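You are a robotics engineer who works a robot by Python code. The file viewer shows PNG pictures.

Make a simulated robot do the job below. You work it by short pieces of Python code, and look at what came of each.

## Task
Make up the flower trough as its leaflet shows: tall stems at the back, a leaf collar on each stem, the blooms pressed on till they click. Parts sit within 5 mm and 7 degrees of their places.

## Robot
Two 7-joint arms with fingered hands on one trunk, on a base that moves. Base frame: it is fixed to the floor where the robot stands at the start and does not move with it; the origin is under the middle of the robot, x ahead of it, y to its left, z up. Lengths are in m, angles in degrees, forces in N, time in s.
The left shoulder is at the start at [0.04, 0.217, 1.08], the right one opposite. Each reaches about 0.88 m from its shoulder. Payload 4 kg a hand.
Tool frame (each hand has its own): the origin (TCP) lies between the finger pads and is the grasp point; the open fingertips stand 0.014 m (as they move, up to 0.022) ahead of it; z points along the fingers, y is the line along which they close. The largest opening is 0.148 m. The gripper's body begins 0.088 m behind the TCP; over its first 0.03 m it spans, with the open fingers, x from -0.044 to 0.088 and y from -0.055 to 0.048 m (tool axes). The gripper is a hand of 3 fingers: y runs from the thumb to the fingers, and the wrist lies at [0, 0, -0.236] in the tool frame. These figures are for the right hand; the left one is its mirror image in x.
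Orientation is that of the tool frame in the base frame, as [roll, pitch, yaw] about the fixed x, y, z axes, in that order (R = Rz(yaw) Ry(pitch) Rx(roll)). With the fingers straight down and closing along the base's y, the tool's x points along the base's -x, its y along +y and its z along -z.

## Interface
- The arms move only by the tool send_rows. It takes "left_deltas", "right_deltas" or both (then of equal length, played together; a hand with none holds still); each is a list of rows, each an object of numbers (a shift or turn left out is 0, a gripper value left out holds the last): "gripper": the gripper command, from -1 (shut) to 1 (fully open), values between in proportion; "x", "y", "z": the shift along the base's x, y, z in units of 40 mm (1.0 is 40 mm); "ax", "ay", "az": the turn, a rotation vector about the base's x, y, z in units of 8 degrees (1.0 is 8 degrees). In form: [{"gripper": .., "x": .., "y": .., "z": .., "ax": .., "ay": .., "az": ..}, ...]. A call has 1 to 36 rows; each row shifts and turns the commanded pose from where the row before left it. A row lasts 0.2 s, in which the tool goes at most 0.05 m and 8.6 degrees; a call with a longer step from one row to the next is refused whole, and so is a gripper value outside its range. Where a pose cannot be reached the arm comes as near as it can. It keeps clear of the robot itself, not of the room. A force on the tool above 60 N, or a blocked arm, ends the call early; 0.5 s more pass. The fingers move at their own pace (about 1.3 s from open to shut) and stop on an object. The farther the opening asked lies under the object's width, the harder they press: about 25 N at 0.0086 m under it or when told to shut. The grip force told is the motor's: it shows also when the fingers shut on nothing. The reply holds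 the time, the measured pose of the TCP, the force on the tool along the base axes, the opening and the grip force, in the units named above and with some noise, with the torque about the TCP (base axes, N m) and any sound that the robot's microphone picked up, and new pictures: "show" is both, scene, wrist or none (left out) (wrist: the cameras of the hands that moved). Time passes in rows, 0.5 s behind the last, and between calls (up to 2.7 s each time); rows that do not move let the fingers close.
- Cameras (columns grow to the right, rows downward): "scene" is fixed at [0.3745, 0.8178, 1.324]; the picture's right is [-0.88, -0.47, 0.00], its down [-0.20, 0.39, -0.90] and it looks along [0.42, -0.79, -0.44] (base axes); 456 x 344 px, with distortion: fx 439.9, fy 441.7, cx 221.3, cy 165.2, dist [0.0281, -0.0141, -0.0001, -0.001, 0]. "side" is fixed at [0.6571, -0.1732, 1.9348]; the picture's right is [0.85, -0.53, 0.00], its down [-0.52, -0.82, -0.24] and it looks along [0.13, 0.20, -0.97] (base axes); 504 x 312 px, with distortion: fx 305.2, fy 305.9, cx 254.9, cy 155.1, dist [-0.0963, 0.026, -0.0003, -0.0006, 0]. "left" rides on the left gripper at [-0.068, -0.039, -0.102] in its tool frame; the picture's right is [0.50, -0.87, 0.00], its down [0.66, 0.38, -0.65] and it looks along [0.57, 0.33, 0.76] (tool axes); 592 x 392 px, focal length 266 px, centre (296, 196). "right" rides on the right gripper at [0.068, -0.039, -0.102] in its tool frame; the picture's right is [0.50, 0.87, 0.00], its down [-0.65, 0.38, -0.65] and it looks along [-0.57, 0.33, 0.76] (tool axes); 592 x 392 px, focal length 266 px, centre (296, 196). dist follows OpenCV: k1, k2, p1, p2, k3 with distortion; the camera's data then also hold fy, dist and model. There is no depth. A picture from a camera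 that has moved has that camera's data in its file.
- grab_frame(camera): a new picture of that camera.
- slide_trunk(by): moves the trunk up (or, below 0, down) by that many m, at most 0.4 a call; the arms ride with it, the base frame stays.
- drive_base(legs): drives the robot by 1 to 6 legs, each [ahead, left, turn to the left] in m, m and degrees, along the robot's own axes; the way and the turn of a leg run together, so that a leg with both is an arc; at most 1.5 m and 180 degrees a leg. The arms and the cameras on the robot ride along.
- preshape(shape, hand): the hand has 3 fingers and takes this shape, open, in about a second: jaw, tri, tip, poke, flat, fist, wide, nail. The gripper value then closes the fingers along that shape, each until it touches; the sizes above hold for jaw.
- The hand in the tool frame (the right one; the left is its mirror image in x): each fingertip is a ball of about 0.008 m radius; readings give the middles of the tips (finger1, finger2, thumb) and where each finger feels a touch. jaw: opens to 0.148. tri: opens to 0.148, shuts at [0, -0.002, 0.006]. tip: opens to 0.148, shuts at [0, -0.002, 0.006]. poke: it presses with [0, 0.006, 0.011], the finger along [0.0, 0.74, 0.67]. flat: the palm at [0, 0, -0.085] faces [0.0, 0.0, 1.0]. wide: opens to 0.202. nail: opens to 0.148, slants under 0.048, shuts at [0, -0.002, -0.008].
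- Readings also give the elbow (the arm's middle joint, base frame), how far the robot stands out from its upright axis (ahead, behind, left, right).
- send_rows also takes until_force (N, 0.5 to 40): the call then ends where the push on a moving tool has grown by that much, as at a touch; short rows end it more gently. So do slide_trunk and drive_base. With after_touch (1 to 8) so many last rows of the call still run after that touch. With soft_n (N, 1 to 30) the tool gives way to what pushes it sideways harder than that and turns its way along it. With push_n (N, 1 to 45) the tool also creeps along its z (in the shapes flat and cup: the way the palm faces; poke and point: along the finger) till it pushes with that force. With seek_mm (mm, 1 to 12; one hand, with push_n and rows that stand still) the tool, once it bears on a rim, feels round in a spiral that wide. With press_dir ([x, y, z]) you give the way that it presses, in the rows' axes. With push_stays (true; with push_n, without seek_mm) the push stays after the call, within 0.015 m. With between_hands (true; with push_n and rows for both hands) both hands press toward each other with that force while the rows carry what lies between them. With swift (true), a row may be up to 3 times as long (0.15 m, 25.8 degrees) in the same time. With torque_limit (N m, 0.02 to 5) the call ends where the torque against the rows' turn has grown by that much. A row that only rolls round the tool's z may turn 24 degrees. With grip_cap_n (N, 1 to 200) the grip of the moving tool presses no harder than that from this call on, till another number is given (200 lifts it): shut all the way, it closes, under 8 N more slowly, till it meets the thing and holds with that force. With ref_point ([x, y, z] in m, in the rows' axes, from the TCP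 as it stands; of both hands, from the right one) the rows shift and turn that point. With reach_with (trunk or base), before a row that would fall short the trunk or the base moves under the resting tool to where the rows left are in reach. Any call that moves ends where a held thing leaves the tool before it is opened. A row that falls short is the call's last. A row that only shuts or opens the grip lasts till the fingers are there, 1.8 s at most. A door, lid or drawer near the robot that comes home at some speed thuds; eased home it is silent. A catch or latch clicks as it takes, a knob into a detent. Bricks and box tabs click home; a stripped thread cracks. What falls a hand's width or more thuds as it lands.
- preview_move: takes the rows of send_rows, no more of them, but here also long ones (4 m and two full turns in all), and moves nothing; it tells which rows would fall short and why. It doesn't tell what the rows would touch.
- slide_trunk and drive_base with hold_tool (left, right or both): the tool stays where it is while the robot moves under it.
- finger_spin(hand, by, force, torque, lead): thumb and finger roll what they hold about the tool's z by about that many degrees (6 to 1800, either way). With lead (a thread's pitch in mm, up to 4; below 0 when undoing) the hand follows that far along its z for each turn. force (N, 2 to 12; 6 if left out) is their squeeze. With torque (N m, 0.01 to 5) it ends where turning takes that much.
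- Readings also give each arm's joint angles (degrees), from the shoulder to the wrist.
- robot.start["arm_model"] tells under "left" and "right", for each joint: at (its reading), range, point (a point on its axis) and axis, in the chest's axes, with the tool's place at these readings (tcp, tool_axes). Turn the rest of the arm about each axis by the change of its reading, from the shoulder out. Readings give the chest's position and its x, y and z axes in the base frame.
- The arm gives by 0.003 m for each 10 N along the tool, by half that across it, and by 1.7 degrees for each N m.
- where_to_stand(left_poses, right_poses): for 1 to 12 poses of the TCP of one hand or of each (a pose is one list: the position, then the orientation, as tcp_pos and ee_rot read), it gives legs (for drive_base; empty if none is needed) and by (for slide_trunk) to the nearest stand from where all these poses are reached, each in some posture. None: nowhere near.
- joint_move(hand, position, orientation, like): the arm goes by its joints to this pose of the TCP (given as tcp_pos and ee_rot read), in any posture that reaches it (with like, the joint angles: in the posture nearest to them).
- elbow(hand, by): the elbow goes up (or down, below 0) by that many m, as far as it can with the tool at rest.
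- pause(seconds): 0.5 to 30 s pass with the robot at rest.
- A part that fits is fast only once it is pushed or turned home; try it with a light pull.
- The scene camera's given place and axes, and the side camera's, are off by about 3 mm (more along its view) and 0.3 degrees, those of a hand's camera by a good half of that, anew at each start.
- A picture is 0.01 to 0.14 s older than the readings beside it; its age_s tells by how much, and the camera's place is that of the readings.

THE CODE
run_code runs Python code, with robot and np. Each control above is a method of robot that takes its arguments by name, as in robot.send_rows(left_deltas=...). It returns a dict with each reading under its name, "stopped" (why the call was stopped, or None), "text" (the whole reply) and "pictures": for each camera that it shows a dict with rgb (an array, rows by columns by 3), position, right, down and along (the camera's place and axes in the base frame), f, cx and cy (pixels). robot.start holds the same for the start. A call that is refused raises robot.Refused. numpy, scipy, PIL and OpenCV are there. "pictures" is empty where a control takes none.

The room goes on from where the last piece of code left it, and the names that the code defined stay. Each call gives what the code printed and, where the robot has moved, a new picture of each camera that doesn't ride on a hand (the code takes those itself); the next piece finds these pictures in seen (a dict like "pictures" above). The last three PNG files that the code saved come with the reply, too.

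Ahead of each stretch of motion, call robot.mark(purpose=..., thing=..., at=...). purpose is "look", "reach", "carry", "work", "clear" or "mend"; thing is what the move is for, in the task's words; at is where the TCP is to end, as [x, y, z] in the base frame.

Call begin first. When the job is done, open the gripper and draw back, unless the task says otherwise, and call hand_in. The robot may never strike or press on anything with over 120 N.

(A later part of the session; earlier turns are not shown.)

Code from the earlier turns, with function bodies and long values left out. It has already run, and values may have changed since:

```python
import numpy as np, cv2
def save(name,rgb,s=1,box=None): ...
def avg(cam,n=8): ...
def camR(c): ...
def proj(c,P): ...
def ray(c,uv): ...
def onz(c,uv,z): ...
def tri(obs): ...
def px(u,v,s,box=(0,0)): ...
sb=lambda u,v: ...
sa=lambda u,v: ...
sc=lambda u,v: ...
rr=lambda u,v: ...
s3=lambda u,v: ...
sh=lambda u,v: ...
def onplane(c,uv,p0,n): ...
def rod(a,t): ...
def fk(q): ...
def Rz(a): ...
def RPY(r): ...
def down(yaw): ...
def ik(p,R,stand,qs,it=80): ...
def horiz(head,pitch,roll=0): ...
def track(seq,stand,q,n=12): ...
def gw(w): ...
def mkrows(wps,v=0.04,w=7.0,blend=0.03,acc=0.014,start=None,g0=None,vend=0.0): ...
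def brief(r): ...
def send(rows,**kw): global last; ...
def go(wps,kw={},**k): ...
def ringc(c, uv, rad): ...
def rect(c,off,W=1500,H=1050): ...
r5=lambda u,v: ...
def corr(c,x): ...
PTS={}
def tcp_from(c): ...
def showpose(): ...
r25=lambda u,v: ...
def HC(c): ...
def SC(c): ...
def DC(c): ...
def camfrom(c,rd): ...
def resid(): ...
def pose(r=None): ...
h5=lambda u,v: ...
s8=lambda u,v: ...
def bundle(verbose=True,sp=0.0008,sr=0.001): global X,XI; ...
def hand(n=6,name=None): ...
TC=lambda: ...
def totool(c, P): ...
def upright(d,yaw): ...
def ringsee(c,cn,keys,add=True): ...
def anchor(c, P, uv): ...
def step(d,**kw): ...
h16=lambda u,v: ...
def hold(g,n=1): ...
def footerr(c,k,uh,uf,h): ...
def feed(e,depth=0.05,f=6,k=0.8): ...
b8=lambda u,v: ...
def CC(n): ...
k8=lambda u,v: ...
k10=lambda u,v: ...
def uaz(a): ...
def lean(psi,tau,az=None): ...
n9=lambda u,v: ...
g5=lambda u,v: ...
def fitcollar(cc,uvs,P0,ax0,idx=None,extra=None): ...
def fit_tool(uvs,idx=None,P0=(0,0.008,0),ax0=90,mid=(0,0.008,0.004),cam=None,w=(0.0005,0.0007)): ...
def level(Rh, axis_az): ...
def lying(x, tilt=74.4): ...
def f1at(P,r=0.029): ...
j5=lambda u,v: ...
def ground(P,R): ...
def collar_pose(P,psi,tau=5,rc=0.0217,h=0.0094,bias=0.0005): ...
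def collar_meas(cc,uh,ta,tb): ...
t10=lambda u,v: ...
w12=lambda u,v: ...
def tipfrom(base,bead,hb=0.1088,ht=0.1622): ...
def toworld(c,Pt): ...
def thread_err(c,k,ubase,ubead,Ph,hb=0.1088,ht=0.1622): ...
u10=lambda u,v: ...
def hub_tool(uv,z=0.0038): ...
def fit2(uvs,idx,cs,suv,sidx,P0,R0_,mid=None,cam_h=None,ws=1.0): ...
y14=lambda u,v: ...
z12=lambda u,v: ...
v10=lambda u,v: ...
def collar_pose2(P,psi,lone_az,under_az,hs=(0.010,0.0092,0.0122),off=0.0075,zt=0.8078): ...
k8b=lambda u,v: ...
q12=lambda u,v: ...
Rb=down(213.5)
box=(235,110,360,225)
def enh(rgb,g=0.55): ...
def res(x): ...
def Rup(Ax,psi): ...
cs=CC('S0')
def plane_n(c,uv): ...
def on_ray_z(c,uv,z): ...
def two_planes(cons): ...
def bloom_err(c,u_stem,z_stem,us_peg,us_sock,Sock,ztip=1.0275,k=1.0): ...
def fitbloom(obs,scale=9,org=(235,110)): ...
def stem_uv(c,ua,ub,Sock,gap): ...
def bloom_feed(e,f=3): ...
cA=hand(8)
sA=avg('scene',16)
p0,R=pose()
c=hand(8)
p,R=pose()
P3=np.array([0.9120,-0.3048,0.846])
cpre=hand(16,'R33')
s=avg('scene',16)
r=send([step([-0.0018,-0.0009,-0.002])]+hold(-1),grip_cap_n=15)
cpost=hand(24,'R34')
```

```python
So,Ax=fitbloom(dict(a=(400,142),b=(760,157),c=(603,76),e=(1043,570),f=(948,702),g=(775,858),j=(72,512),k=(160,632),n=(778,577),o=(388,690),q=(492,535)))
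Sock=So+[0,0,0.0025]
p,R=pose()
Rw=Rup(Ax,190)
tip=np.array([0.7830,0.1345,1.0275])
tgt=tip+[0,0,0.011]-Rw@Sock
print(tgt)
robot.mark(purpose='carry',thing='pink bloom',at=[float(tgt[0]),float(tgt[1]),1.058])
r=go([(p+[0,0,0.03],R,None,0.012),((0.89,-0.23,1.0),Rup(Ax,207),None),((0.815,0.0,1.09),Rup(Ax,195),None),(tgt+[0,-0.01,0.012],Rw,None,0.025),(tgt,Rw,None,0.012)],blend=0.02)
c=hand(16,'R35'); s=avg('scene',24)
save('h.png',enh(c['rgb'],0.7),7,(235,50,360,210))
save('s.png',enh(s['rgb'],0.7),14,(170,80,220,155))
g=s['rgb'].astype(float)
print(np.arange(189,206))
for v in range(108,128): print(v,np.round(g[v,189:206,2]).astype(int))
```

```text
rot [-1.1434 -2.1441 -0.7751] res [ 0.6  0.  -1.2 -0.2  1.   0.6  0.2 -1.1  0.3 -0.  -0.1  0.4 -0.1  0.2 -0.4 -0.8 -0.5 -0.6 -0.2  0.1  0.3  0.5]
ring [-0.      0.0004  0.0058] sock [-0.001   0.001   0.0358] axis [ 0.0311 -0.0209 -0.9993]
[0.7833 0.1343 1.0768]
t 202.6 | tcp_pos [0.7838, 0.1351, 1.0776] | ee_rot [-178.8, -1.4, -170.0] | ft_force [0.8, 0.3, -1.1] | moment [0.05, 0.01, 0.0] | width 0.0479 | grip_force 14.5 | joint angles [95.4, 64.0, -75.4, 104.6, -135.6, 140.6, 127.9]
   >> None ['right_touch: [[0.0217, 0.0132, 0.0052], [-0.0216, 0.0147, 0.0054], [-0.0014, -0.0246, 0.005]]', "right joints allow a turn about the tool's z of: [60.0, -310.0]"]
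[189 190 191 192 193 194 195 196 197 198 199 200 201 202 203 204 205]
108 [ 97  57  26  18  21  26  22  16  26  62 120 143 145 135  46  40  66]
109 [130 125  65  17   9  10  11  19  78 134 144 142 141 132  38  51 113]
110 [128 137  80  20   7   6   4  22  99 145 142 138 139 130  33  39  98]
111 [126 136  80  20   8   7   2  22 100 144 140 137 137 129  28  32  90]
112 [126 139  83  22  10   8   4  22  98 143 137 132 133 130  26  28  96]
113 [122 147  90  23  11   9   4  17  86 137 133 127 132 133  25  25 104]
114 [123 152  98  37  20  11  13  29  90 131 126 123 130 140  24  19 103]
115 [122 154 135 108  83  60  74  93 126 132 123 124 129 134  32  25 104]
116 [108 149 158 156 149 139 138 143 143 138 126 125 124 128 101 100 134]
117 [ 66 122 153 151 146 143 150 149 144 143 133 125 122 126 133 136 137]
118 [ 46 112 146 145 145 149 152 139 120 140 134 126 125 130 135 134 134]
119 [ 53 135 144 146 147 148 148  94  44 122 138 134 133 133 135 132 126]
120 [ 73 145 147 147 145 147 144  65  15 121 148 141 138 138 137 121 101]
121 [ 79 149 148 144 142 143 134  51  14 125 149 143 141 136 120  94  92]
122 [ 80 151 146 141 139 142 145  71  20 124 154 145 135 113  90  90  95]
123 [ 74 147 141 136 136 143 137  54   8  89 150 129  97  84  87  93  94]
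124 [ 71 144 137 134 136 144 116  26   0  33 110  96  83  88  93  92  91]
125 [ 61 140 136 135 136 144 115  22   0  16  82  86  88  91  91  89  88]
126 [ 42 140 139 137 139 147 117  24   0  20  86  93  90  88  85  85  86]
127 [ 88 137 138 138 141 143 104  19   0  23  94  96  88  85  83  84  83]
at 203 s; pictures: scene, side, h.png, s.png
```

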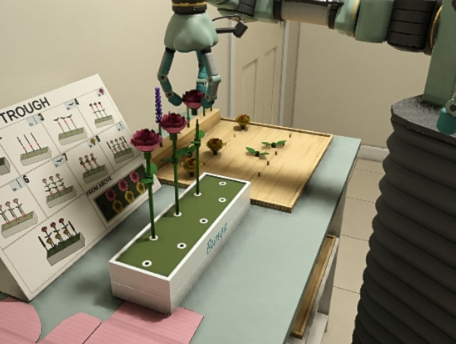

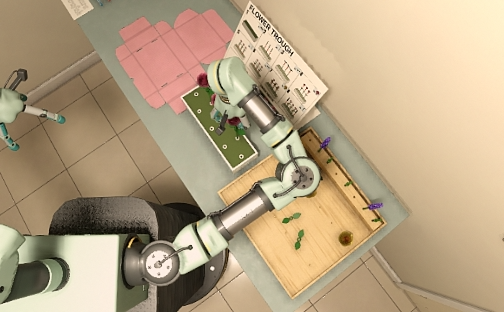

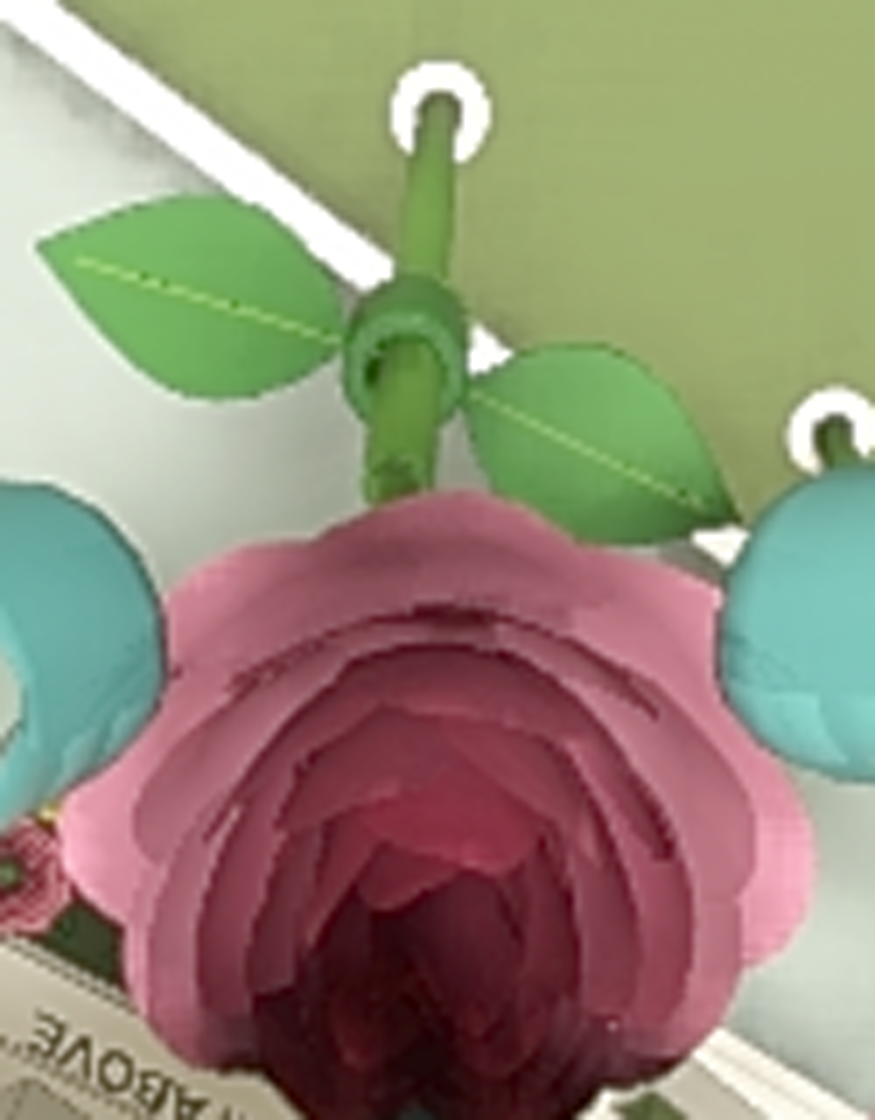

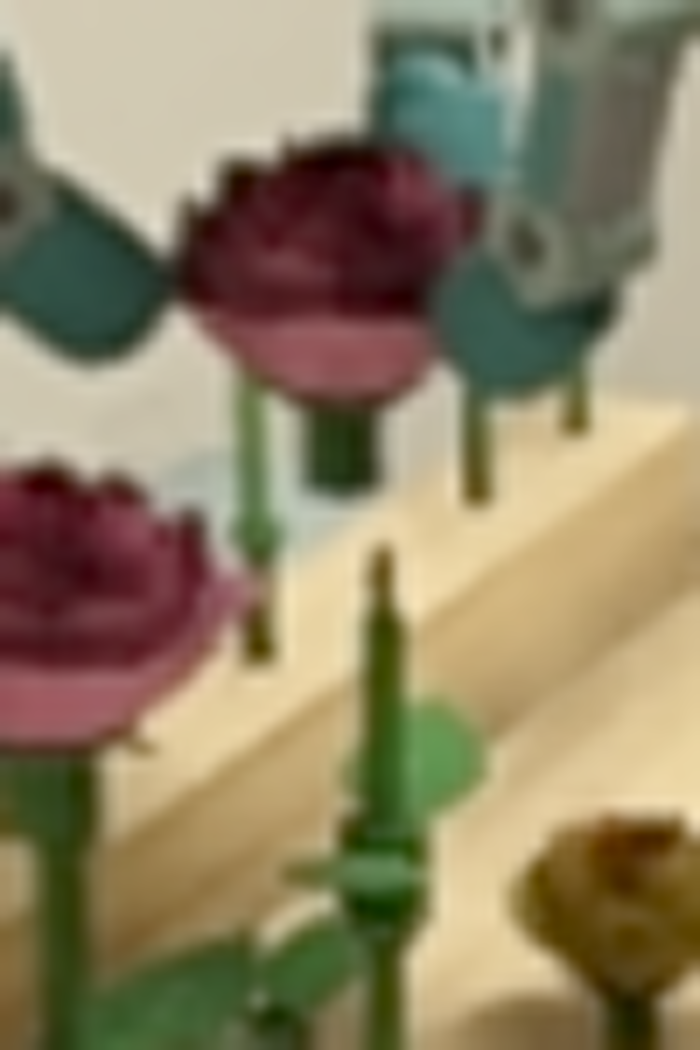

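```python
ut=stem_uv(c,px(440,110,7,(235,50)),px(398,480,7,(235,50)),Sock,0.011)
e=bloom_err(c,ut,1.0275,(196.66,118.9),(194.0,114.1),Sock); print(e)
p0,R=pose()
robot.mark(purpose='work',thing='pink bloom',at=[float(p0[0]+e[0]),float(p0[1]+e[1]),float(p0[2]+e[2]-0.009)])
r=bloom_feed(e)
print(pose()[0]-p0)
cA=hand(8); sA=avg('scene',16)
save('h.png',enh(cA['rgb'],0.7),7,(235,50,360,210))
save('s.png',enh(sA['rgb'],0.7),14,(170,80,220,155))
```

```text
peg [0.7835 0.1299] 1.0274802244897943 socket [0.7853 0.1364] 1.0388672621991937 model [0.7838 0.1353 1.0393] angle 84.32086065217962
[-0.0018 -0.0065 -0.0114]
t 204.5 | tcp_pos [0.7822, 0.1297, 1.0661] | ee_rot [-178.8, -1.4, -170.0] | ft_force [-0.1, 0.5, 1.3] | moment [0.05, 0.04, -0.01] | width 0.048 | grip_force 15.0 | joint angles [93.1, 65.3, -74.2, 106.8, -135.1, 139.1, 129.7]
   >> stopped in row 7 (right hand): the force on the tool changed by as much as was asked; the commanded pose now lies on the row's line, as far along as the tool got ['right_touch: [[0.0221, 0.0128, 0.005], [-0.0224, 0.0151, 0.0043], [-0.0001, -0.0234, 0.0052]]', "right joints allow a turn about the tool's z of: [60.0, -310.0]", "stopped in row 7 (right hand): the force on the tool changed by as much as was asked; the commanded pose now lies on the row's line, as far along as the tool got"]
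[-0.0016 -0.0054 -0.0115]
at 205 s; pictures: scene, side, h.png, s.png
```

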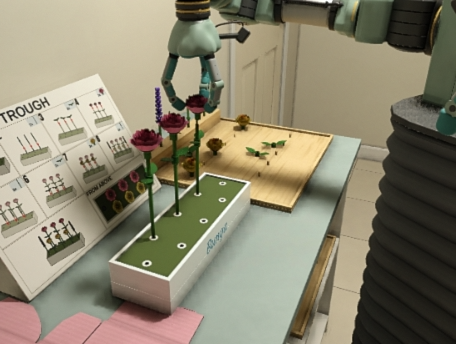

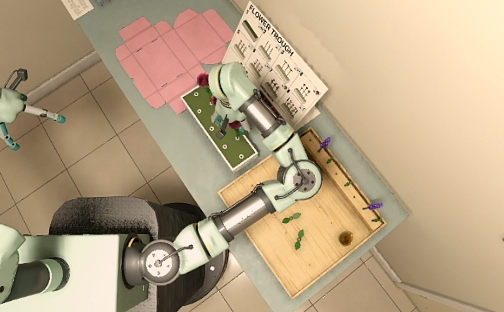

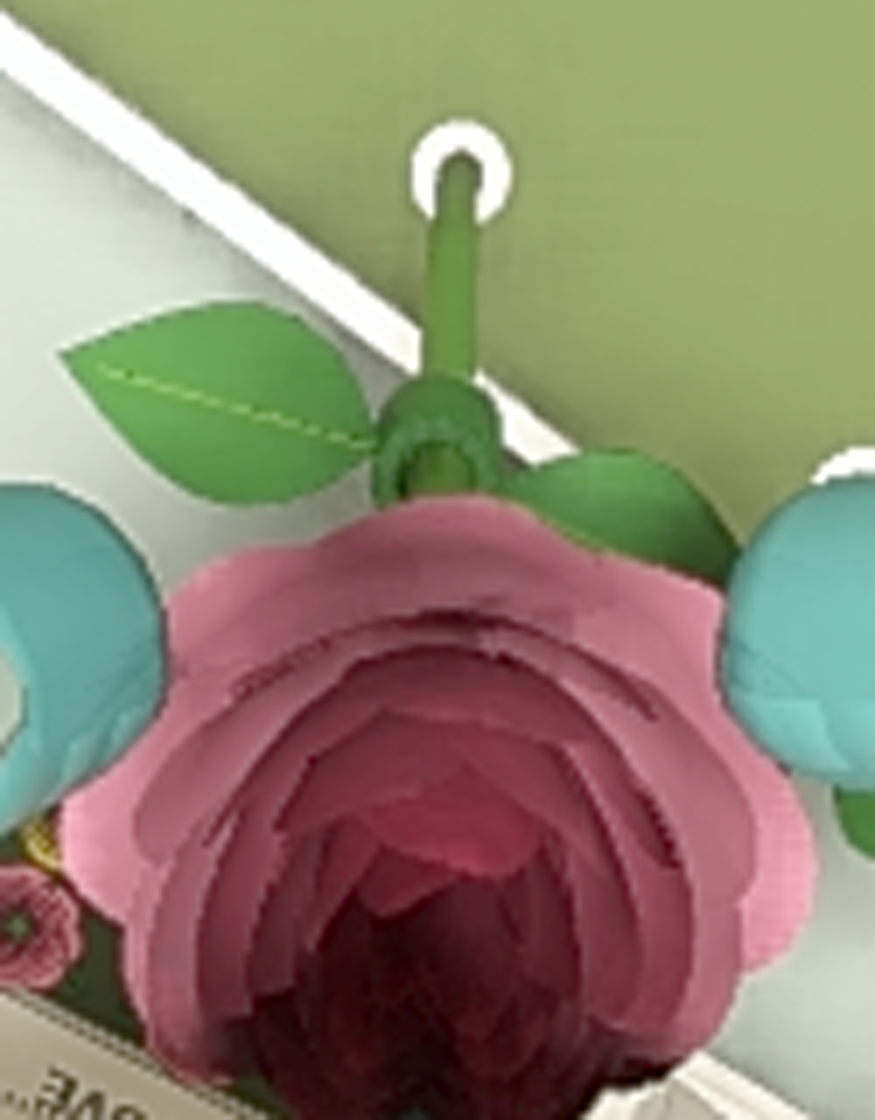

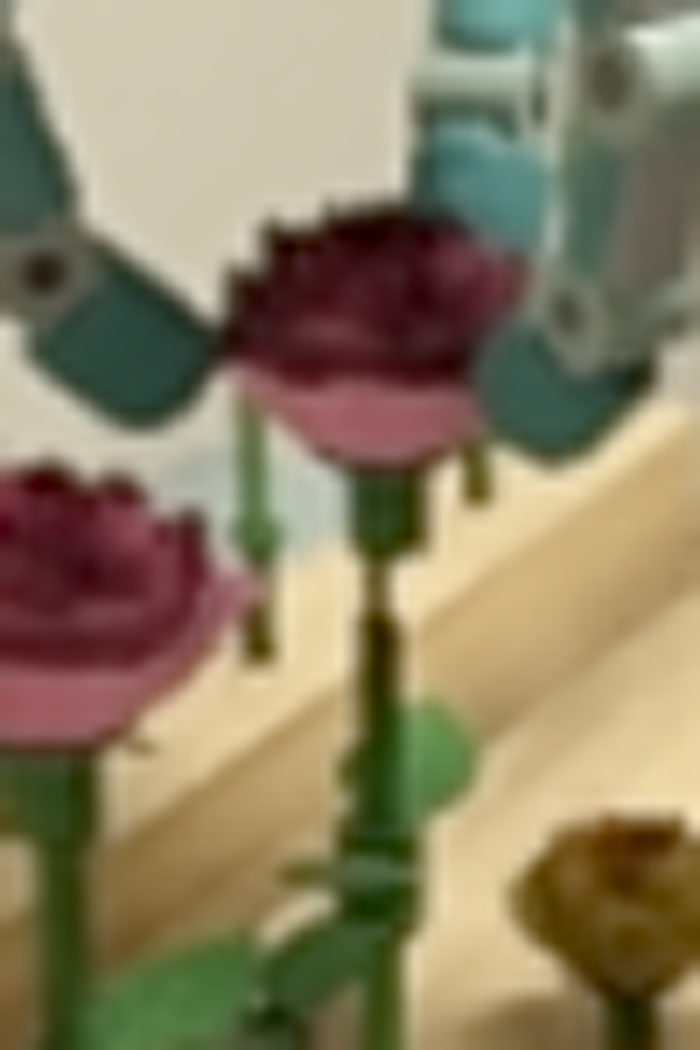

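```python
s=avg('scene',32); g=s['rgb'].astype(float)
print('   ',np.arange(191,204))
for v in range(113,128): print(v,np.round(g[v,191:204,2]).astype(int))
c=hand(16,'R36')
ut=stem_uv(c,px(461,172,7,(235,50)),px(440,470,7,(235,50)),Sock,0.0)
p,R=pose(); print(ut,proj(c,p+R@Sock))
save('h.png',enh(c['rgb'],0.6),14,(270,60,325,130))
```

```text
[191 192 193 194 195 196 197 198 199 200 201 202 203]
113 [157 154 112  57  20  15  17  16   8  28  92 127  28]
114 [155 160 158 104  30  14  14  11   7  55 140 144  26]
115 [154 157 159 116  31   8   8   4   2  54 141 136  31]
116 [155 155 156 118  32   9  10   5   2  54 137 131 101]
117 [152 152 150 115  30  11  12   6   1  52 135 130 136]
118 [146 146 150 120  31   6   9   0   2  53 136 133 137]
119 [143 147 153 136  63   7   3  25  57  89 140 136 136]
120 [147 147 149 154 120  29  32 111 142 142 144 141 138]
121 [148 144 144 149 124  26  46 149 150 147 145 138 121]
122 [147 141 141 146 128  32  44 146 148 144 136 114  90]
123 [141 135 137 145 112  23  34 130 149 126  97  84  87]
124 [137 133 137 142  74   0   0  66 124  95  82  88  93]
125 [135 135 137 143  72   0   0  30  97  85  87  91  91]
126 [138 136 142 148  76   4   0  29  97  93  89  88  85]
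127 [136 138 144 144  66   1   0  37 106  95  87  84  83]
[295.5607 143.2209] [[296.0663 143.2209]]
at 205 s; pictures: h.png
```

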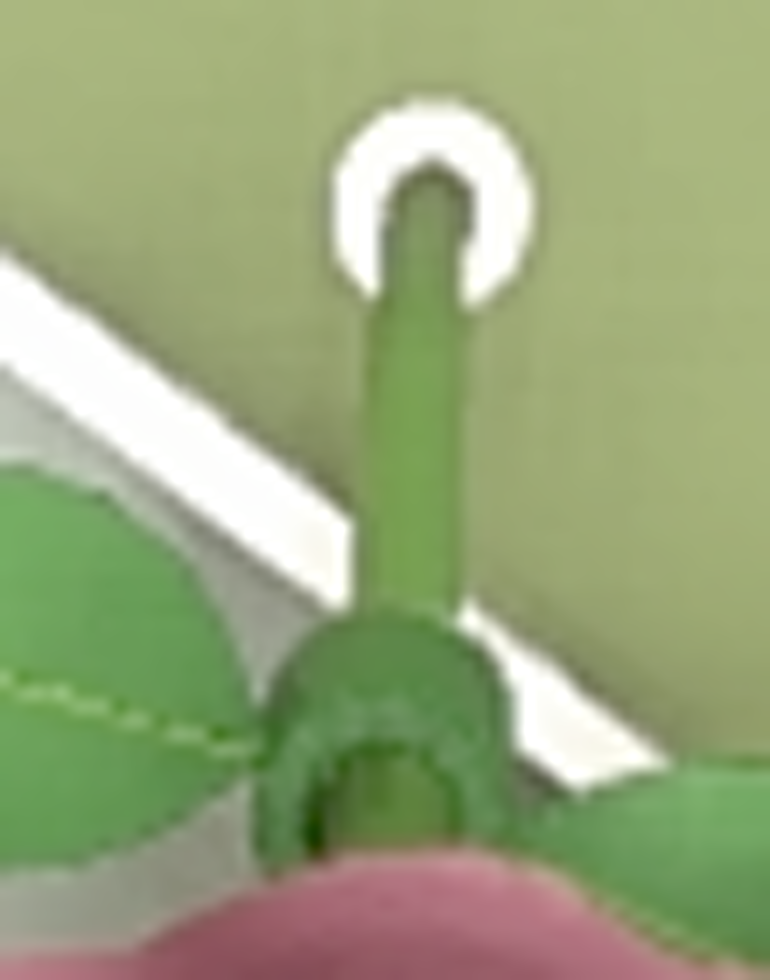

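```python
p0,R=pose()
robot.mark(purpose='work',thing='pink bloom',at=[float(p0[0]+0.0012),float(p0[1]+0.001),float(p0[2]-0.009)])
r=send([step([0,0,0.0025]),step([0.0012,0.0010,0]),step([0,0,-0.001])]+[step([0,0,-0.0025])]*7,until_force=3)
print(pose()[0]-p0)
cA=hand(8); sA=avg('scene',16)
save('h.png',enh(cA['rgb'],0.7),7,(235,50,360,210))
save('s.png',enh(sA['rgb'],0.7),14,(170,80,220,155))
```

```text
t 206.2 | tcp_pos [0.7824, 0.13, 1.0677] | ee_rot [-178.8, -1.4, -169.9] | ft_force [-0.6, 0.5, 2.7] | moment [-0.02, -0.03, 0.0] | width 0.0471 | grip_force 15.0 | joint angles [93.2, 65.1, -74.4, 106.2, -135.3, 139.1, 129.3]
   >> stopped in row 6 (right hand): the force on the tool changed by as much as was asked; the commanded pose now lies on the row's line, as far along as the tool got ['right_touch: [[0.0219, 0.0133, 0.0053], [-0.0226, 0.0145, 0.0052], [-0.0011, -0.0239, 0.0051]]', "right joints allow a turn about the tool's z of: [60.0, -310.0]", "stopped in row 6 (right hand): the force on the tool changed by as much as was asked; the commanded pose now lies on the row's line, as far along as the tool got"]
[0.0002 0.0003 0.0016]
at 206 s; pictures: scene, side, h.png, s.png
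```

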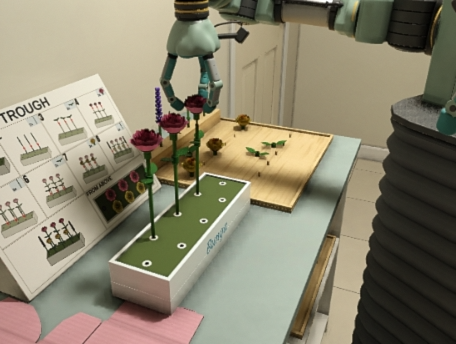

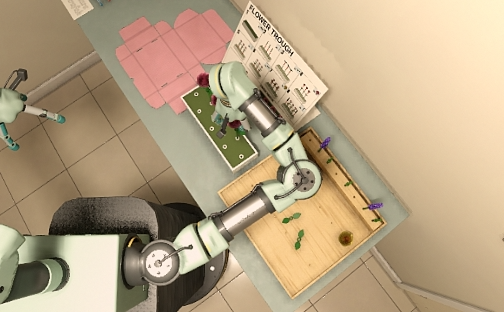

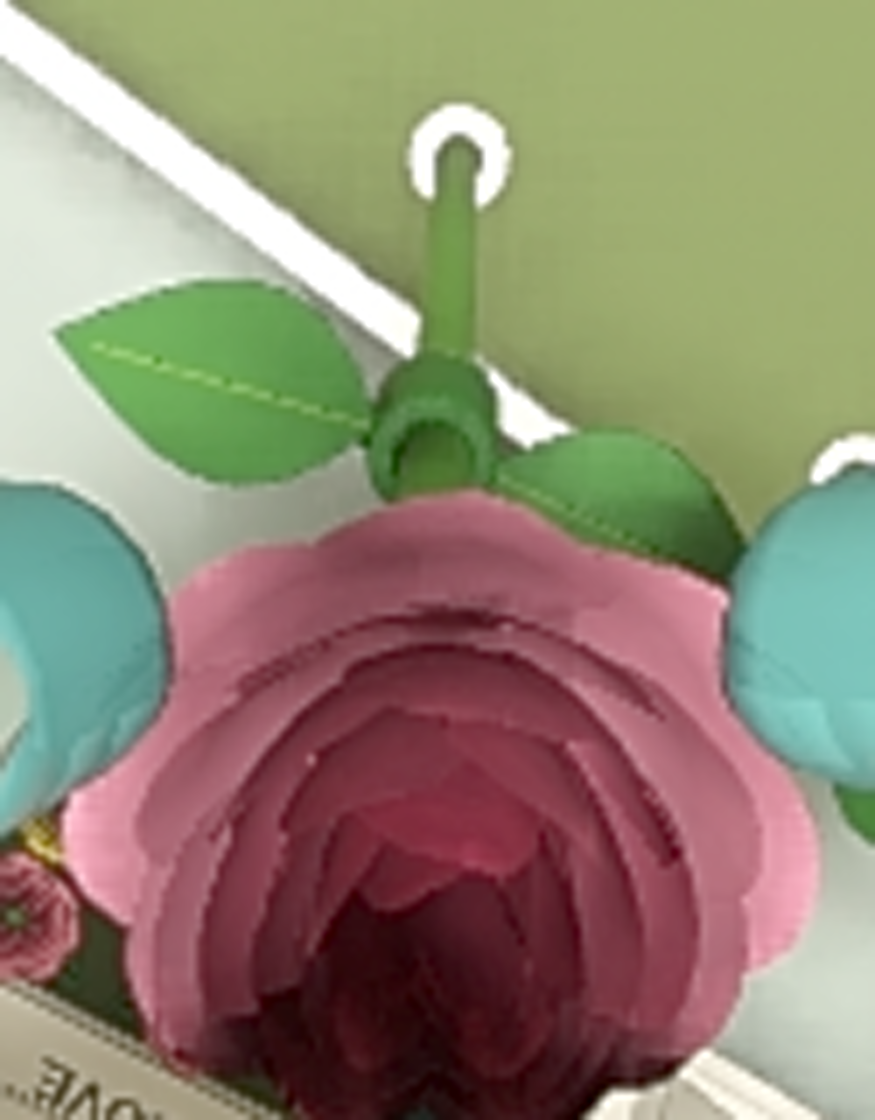

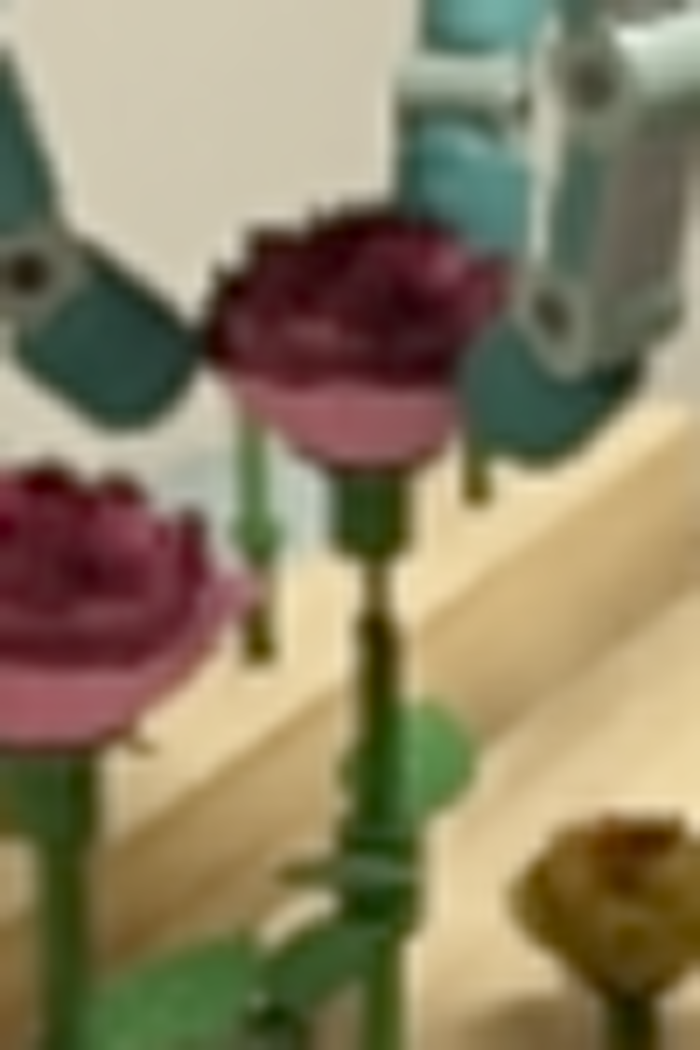

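```python
p0,R=pose()
robot.mark(purpose='mend',thing='pink bloom',at=[float(p0[0]+0.0006),float(p0[1]-0.0014),float(p0[2]-0.009)])
r=send([step([0,0,0.0025]),step([0.0006,-0.0014,0])])
s=avg('scene',32); g=s['rgb'].astype(float)
print('   ',np.arange(191,204))
for v in range(113,124): print(v,np.round(g[v,191:204,2]).astype(int))
c=hand(16,'R36')
save('h.png',enh(c['rgb'],0.7),7,(235,50,360,210))
save('h2.png',enh(c['rgb'],0.6),14,(270,60,325,130))
```

```text
t 207.2 | tcp_pos [0.7833, 0.13, 1.0687] | ee_rot [-178.8, -1.4, -169.9] | ft_force [0.2, 0.0, -0.6] | moment [0.0, 0.01, -0.04] | width 0.0469 | grip_force 14.9 | joint angles [93.5, 65.4, -74.5, 106.4, -135.2, 139.4, 129.1]
   >> None ['right_touch: [[0.0223, 0.0132, 0.005], [-0.0228, 0.0155, 0.0044], [-0.0019, -0.0245, 0.0048]]', "right joints allow a turn about the tool's z of: [60.0, -310.0]"]
    [191 192 193 194 195 196 197 198 199 200 201 202 203]
113 [152 157 143  43  10  11  11   5  34 118 136 135  26]
114 [153 157 149  44   6   9   5   0  31 123 134 140  24]
115 [153 157 148  45  10  10   6   0  33 127 132 134  31]
116 [155 157 146  43  12  14   7   0  32 128 129 128 100]
117 [151 153 143  39   6  10   3   0  30 127 127 127 133]
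118 [145 148 148  70  43  17   0  31  57 125 128 129 135]
119 [143 147 154 145 127  57  16 107 133 138 132 133 135]
120 [147 147 148 152 152  70  21 130 152 142 137 137 137]
121 [148 145 143 145 137  54  17 127 146 143 142 136 121]
122 [147 142 140 143 147  72  20 122 149 144 135 113  90]
123 [142 136 136 144 137  54   5  85 147 128  98  84  87]
at 207 s; pictures: scene, side, h.png, h2.png
```

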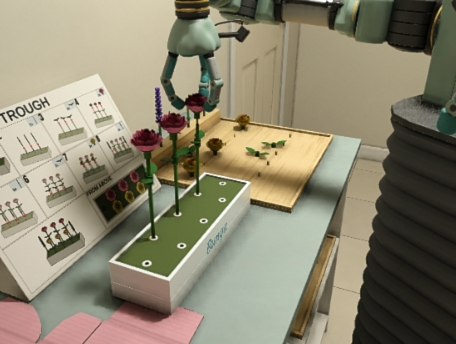

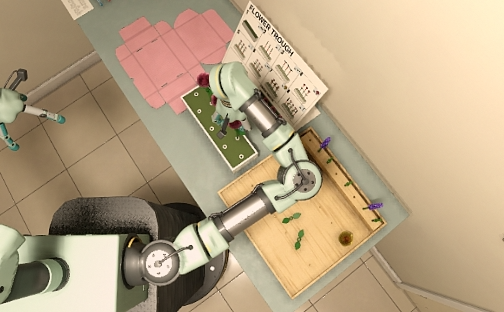

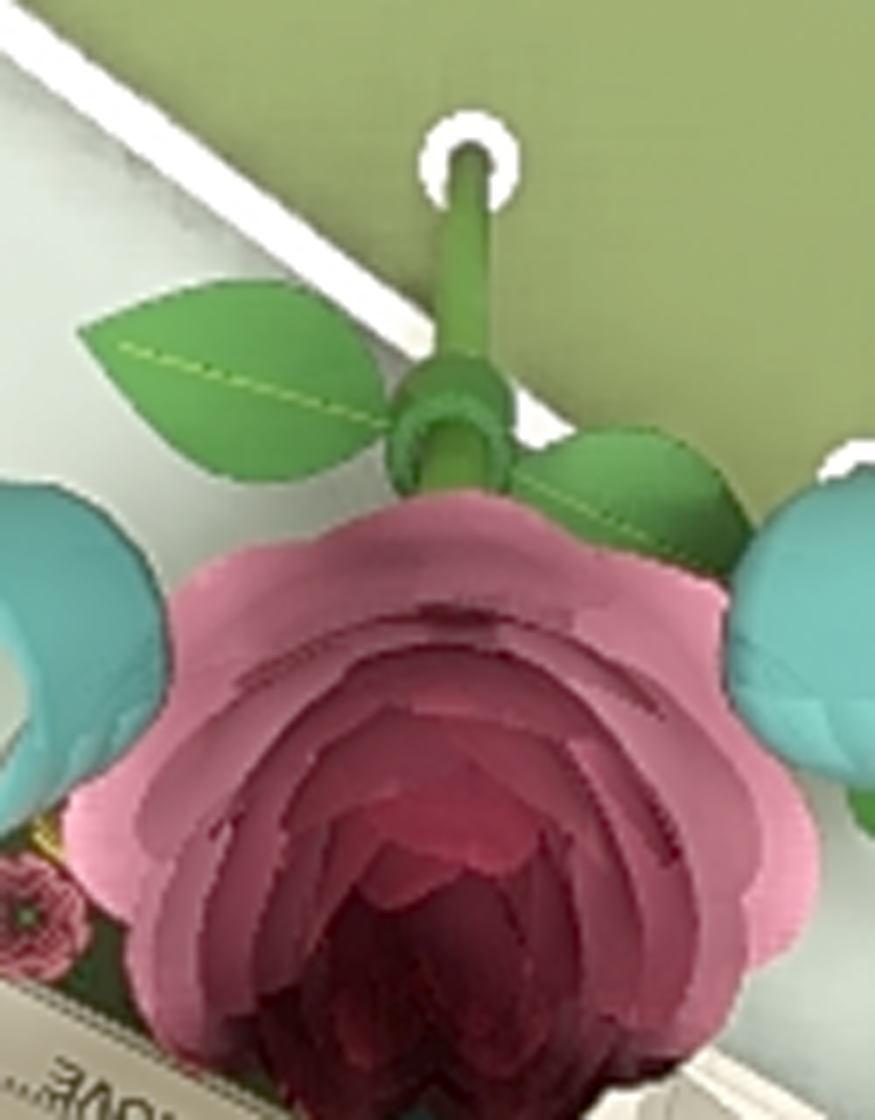

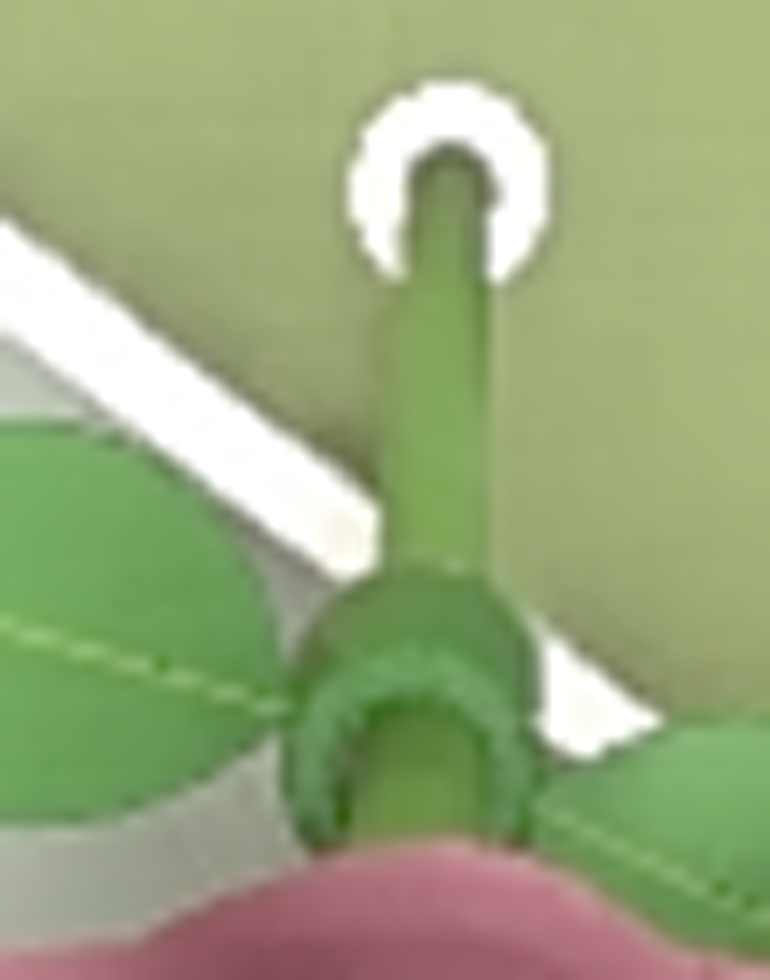

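```python
p0,R=pose()
robot.mark(purpose='work',thing='pink bloom',at=[float(p0[0]-0.0005),float(p0[1]+0.0004),float(p0[2]-0.011)])
r=send([step([-0.0005,0.0004,0]),step([0,0,-0.001]),step([0,0,-0.0015])]+[step([0,0,-0.002])]*8,until_force=3.5)
print(pose()[0]-p0)
cA=hand(8); sA=avg('scene',16)
save('h.png',enh(cA['rgb'],0.7),7,(235,50,360,210))
save('s.png',enh(sA['rgb'],0.7),14,(170,80,220,155))
```

```text
t 209.8 | tcp_pos [0.7825, 0.1305, 1.0565] | ee_rot [-178.8, -1.5, -169.8] | ft_force [-0.4, 0.1, 1.2] | moment [0.05, 0.06, -0.01] | width 0.0473 | grip_force 15.0 | joint angles [91.4, 65.5, -73.6, 107.0, -134.9, 137.6, 130.5]
   >> stopped in row 10 (right hand): the force on the tool changed by as much as was asked; the commanded pose now lies on the row's line, as far along as the tool got ['right_touch: [[0.0212, 0.0135, 0.0057], [-0.0216, 0.0156, 0.0053], [-0.0009, -0.0239, 0.004]]', "right joints allow a turn about the tool's z of: [60.0, -310.0]", 'heard: snap', "stopped in row 10 (right hand): the force on the tool changed by as much as was asked; the commanded pose now lies on the row's line, as far along as the tool got"]
[-0.0008  0.0005 -0.0122]
at 210 s; pictures: scene, side, h.png, s.png
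```

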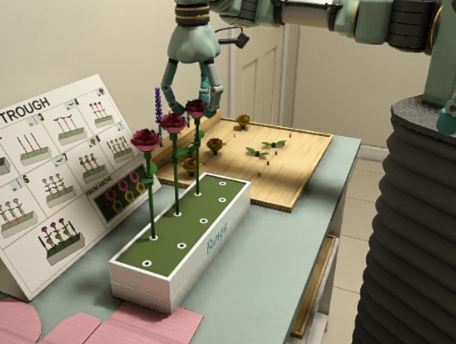

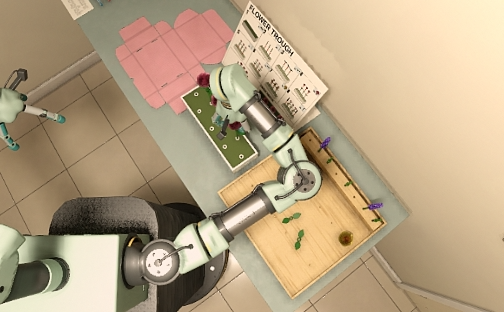

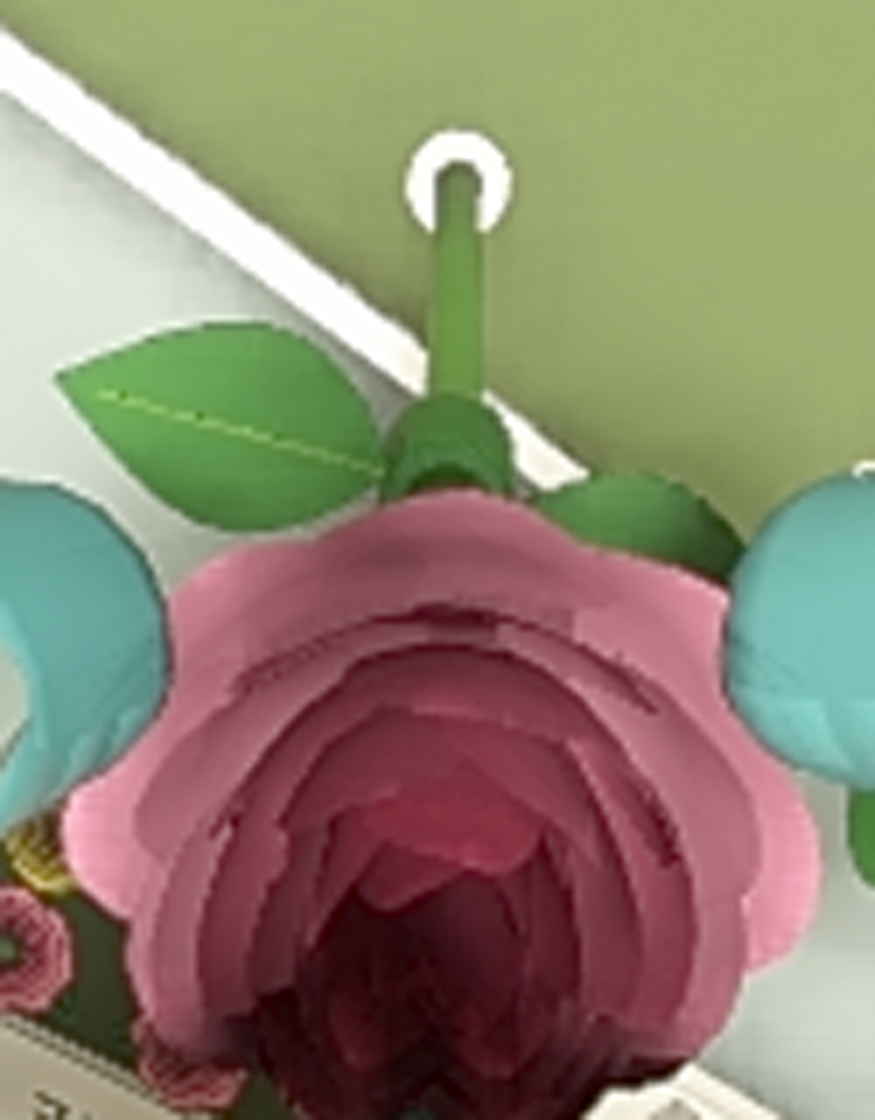

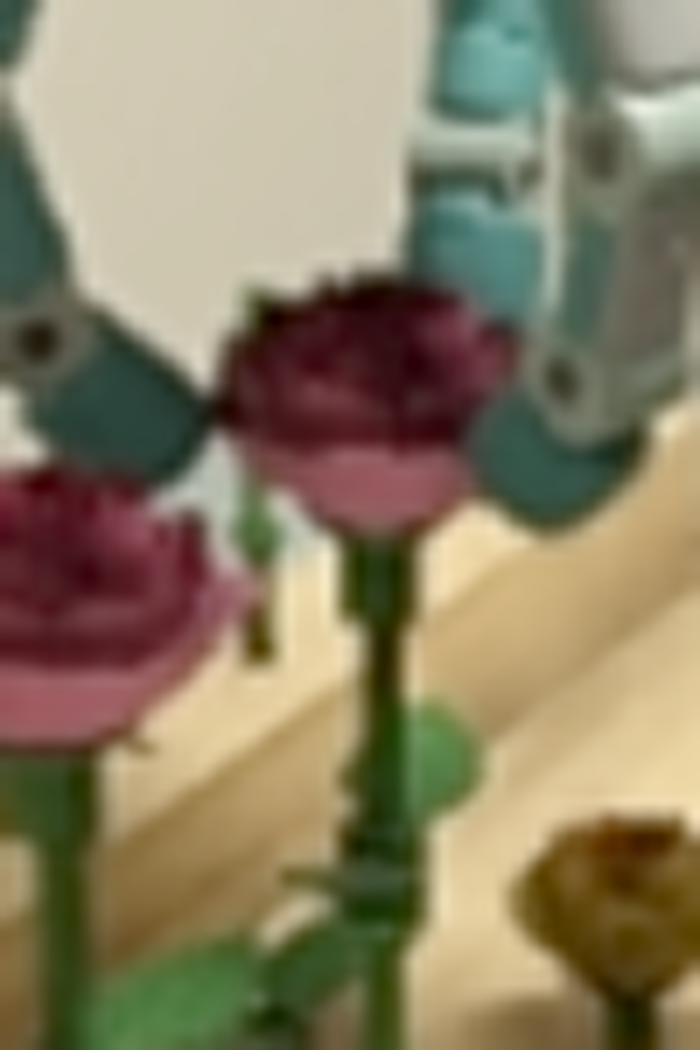

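```python
p0,R=pose()
rows=[dict(step([0.0002,0.0018,0.002]),ax=-0.55/8),dict(step([0.0002,0.0018,0.002]),ax=-0.55/8)]
r=send(rows,until_force=3)
print(pose()[0]-p0)
c=hand(8); s=avg('scene',16)
save('h.png',np.hstack([enh(cA['rgb'],0.7)[60:220,235:360],enh(c['rgb'],0.7)[60:220,235:360]]),5)
save('s.png',np.hstack([enh(sA['rgb'],0.7)[90:210,170:220],enh(s['rgb'],0.7)[90:210,170:220]]),8)
```

```text
t 210.9 | tcp_pos [0.7827, 0.132, 1.0614] | ee_rot [-177.4, -1.8, -170.0] | ft_force [0.4, 1.1, -0.9] | moment [0.04, 0.05, 0.01] | width 0.0466 | grip_force 15.2 | joint angles [93.1, 64.3, -75.3, 105.4, -135.7, 139.5, 129.0]
   >> None ['right_touch: [[0.0214, 0.014, 0.0057], [-0.0221, 0.0153, 0.0048], [-0.0007, -0.0237, 0.0051]]', "right joints allow a turn about the tool's z of: [60.0, -310.0]"]
[0.0002 0.0015 0.0049]
at 211 s; pictures: scene, side, h.png, s.png
```

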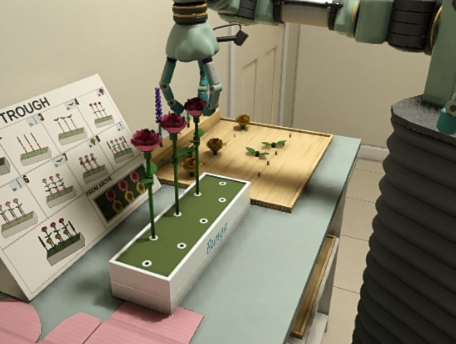

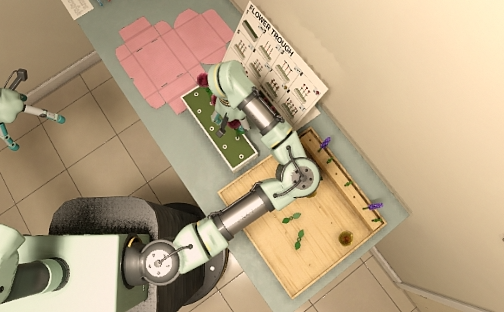

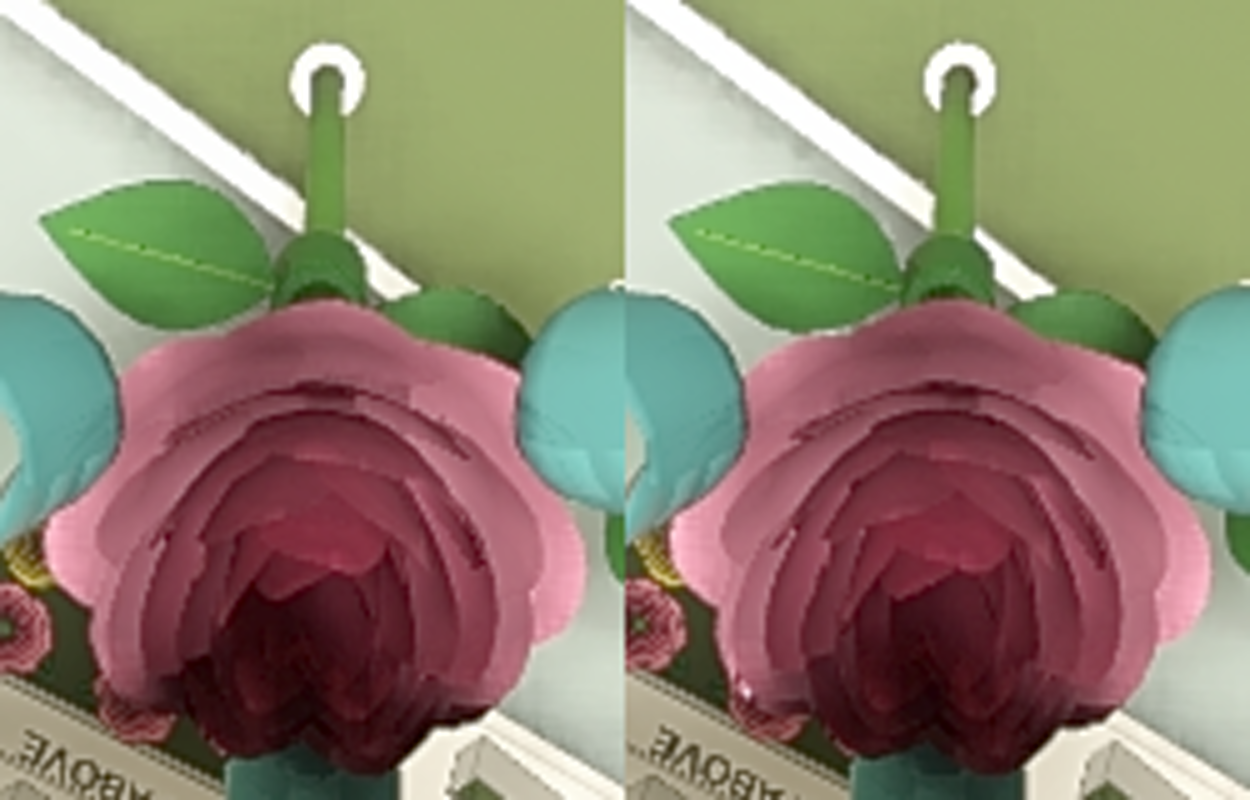

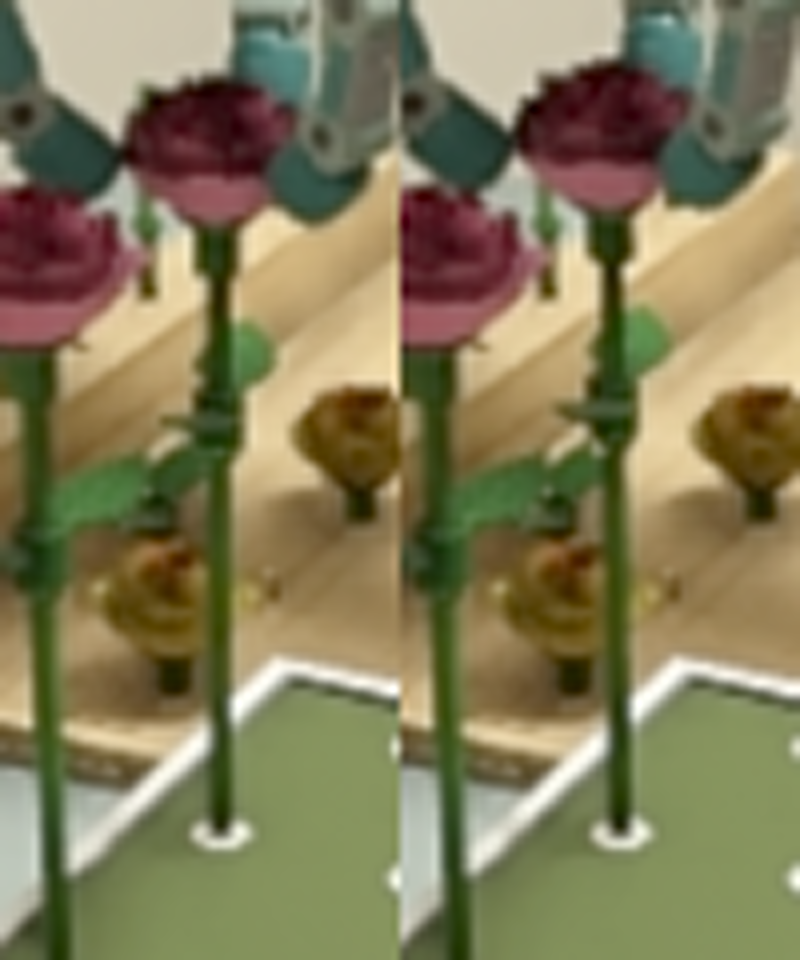

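```python
r=send([step([0,0,-0.002])]*6,until_force=3)
p,R=pose()
robot.mark(purpose='clear',thing='pink bloom',at=[float(p[0]),float(p[1]),1.105])
r=send(hold(gw(0.064)))
s=avg('scene',32)
save('s.png',enh(s['rgb'],0.7),9,(120,85,230,200))
for n in ['B1','B2','B3']:
    P=PTS[n]; print(n,[np.round((proj(cs,[P[0],P[1],z]).ravel()-[120,85]+.5)*9).tolist() for z in (1.0185,1.048,1.066)])
print(r['text'])
```

```text
t 212.5 | tcp_pos [0.7822, 0.1324, 1.0571] | ee_rot [-177.4, -1.8, -170.0] | ft_force [0.0, 0.0, 1.9] | moment [0.04, 0.05, -0.01] | width 0.0466 | grip_force 14.4 | joint angles [92.3, 64.3, -75.1, 105.3, -135.7, 138.8, 129.3]
   >> stopped in row 5 (right hand): the force on the tool changed by as much as was asked; the commanded pose now lies on the row's line, as far along as the tool got ['right_touch: [[0.0218, 0.0128, 0.0051], [-0.022, 0.0149, 0.005], [-0.0013, -0.024, 0.0048]]', "right joints allow a turn about the tool's z of: [60.0, -310.0]", "stopped in row 5 (right hand): the force on the tool changed by as much as was asked; the commanded pose now lies on the row's line, as far along as the tool got"]
t 213.6 | tcp_pos [0.7829, 0.1321, 1.0556] | ee_rot [-177.5, -1.8, -169.9] | ft_force [-0.6, 0.1, 0.1] | moment [-0.01, 0.0, 0.02] | width 0.064 | grip_force 0.0 | joint angles [92.3, 64.3, -75.2, 105.6, -135.8, 138.9, 129.4]
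   >> None ['right_mean force: [-0.05, 0.31, 1.05]', "right joints allow a turn about the tool's z of: [60.0, -310.0]"]
B1 [[252.0, 664.0], [241.0, 511.0], [234.0, 415.0]]
B2 [[490.0, 496.0], [483.0, 354.0], [480.0, 265.0]]
B3 [[687.0, 356.0], [685.0, 224.0], [683.0, 141.0]]
t: 213.6
left_tcp_pos: [0.2905, 0.396, 1.1732]
left_ee_rot: [-180.0, -0.2, -120.0]
left_ft_force: [1.3, -0.7, -0.1]
left_mean force: [-0.03, 0.16, -0.19]
left_moment: [0.02, 0.0, 0.01]
left_width: 0.1479
left_grip_force: 0.1
left_shape: jaw
left_fingertips: [[-0.0705, 0.0407, 0.006], [0.0711, 0.0413, 0.0061], [0.0002, -0.082, 0.0053]]
left_joint angles: [117.9, 40.1, -87.5, 109.2, -107.9, 127.2, -62.7]
left_elbow: [0.0187, 0.4238, 1.3411]
right_tcp_pos: [0.7829, 0.1321, 1.0556]
right_ee_rot: [-177.5, -1.8, -169.9]
right_ft_force: [-0.6, 0.1, 0.1]
right_mean force: [-0.05, 0.31, 1.05]
right_moment: [-0.01, 0.0, 0.02]
right_width: 0.064
right_grip_force: 0.0
right_shape: jaw
right_fingertips: [[0.0341, 0.0194, 0.0063], [-0.0335, 0.0193, 0.0066], [0.0007, -0.0394, 0.0058]]
right_joint angles: [92.3, 64.3, -75.2, 105.6, -135.8, 138.9, 129.4]
right_elbow: [0.8114, -0.1291, 1.2161]
right joints allow a turn about the tool's z of: [60.0, -310.0]
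trunk travel left (down, up): [-0.371, 0.134]
robot x, y, heading: [0.2382, -0.0523, 59.8]
stands out: [0.51, 0.276, 0.492, 0.606]
chest position: [0.2403, -0.0508, 1.1996]
chest axes: [[0.5008, 0.8656, -0.004], [-0.8656, 0.5008, 0.0007], [0.0027, 0.0031, 1.0]]
at 214 s; pictures: scene, side, s.png
```

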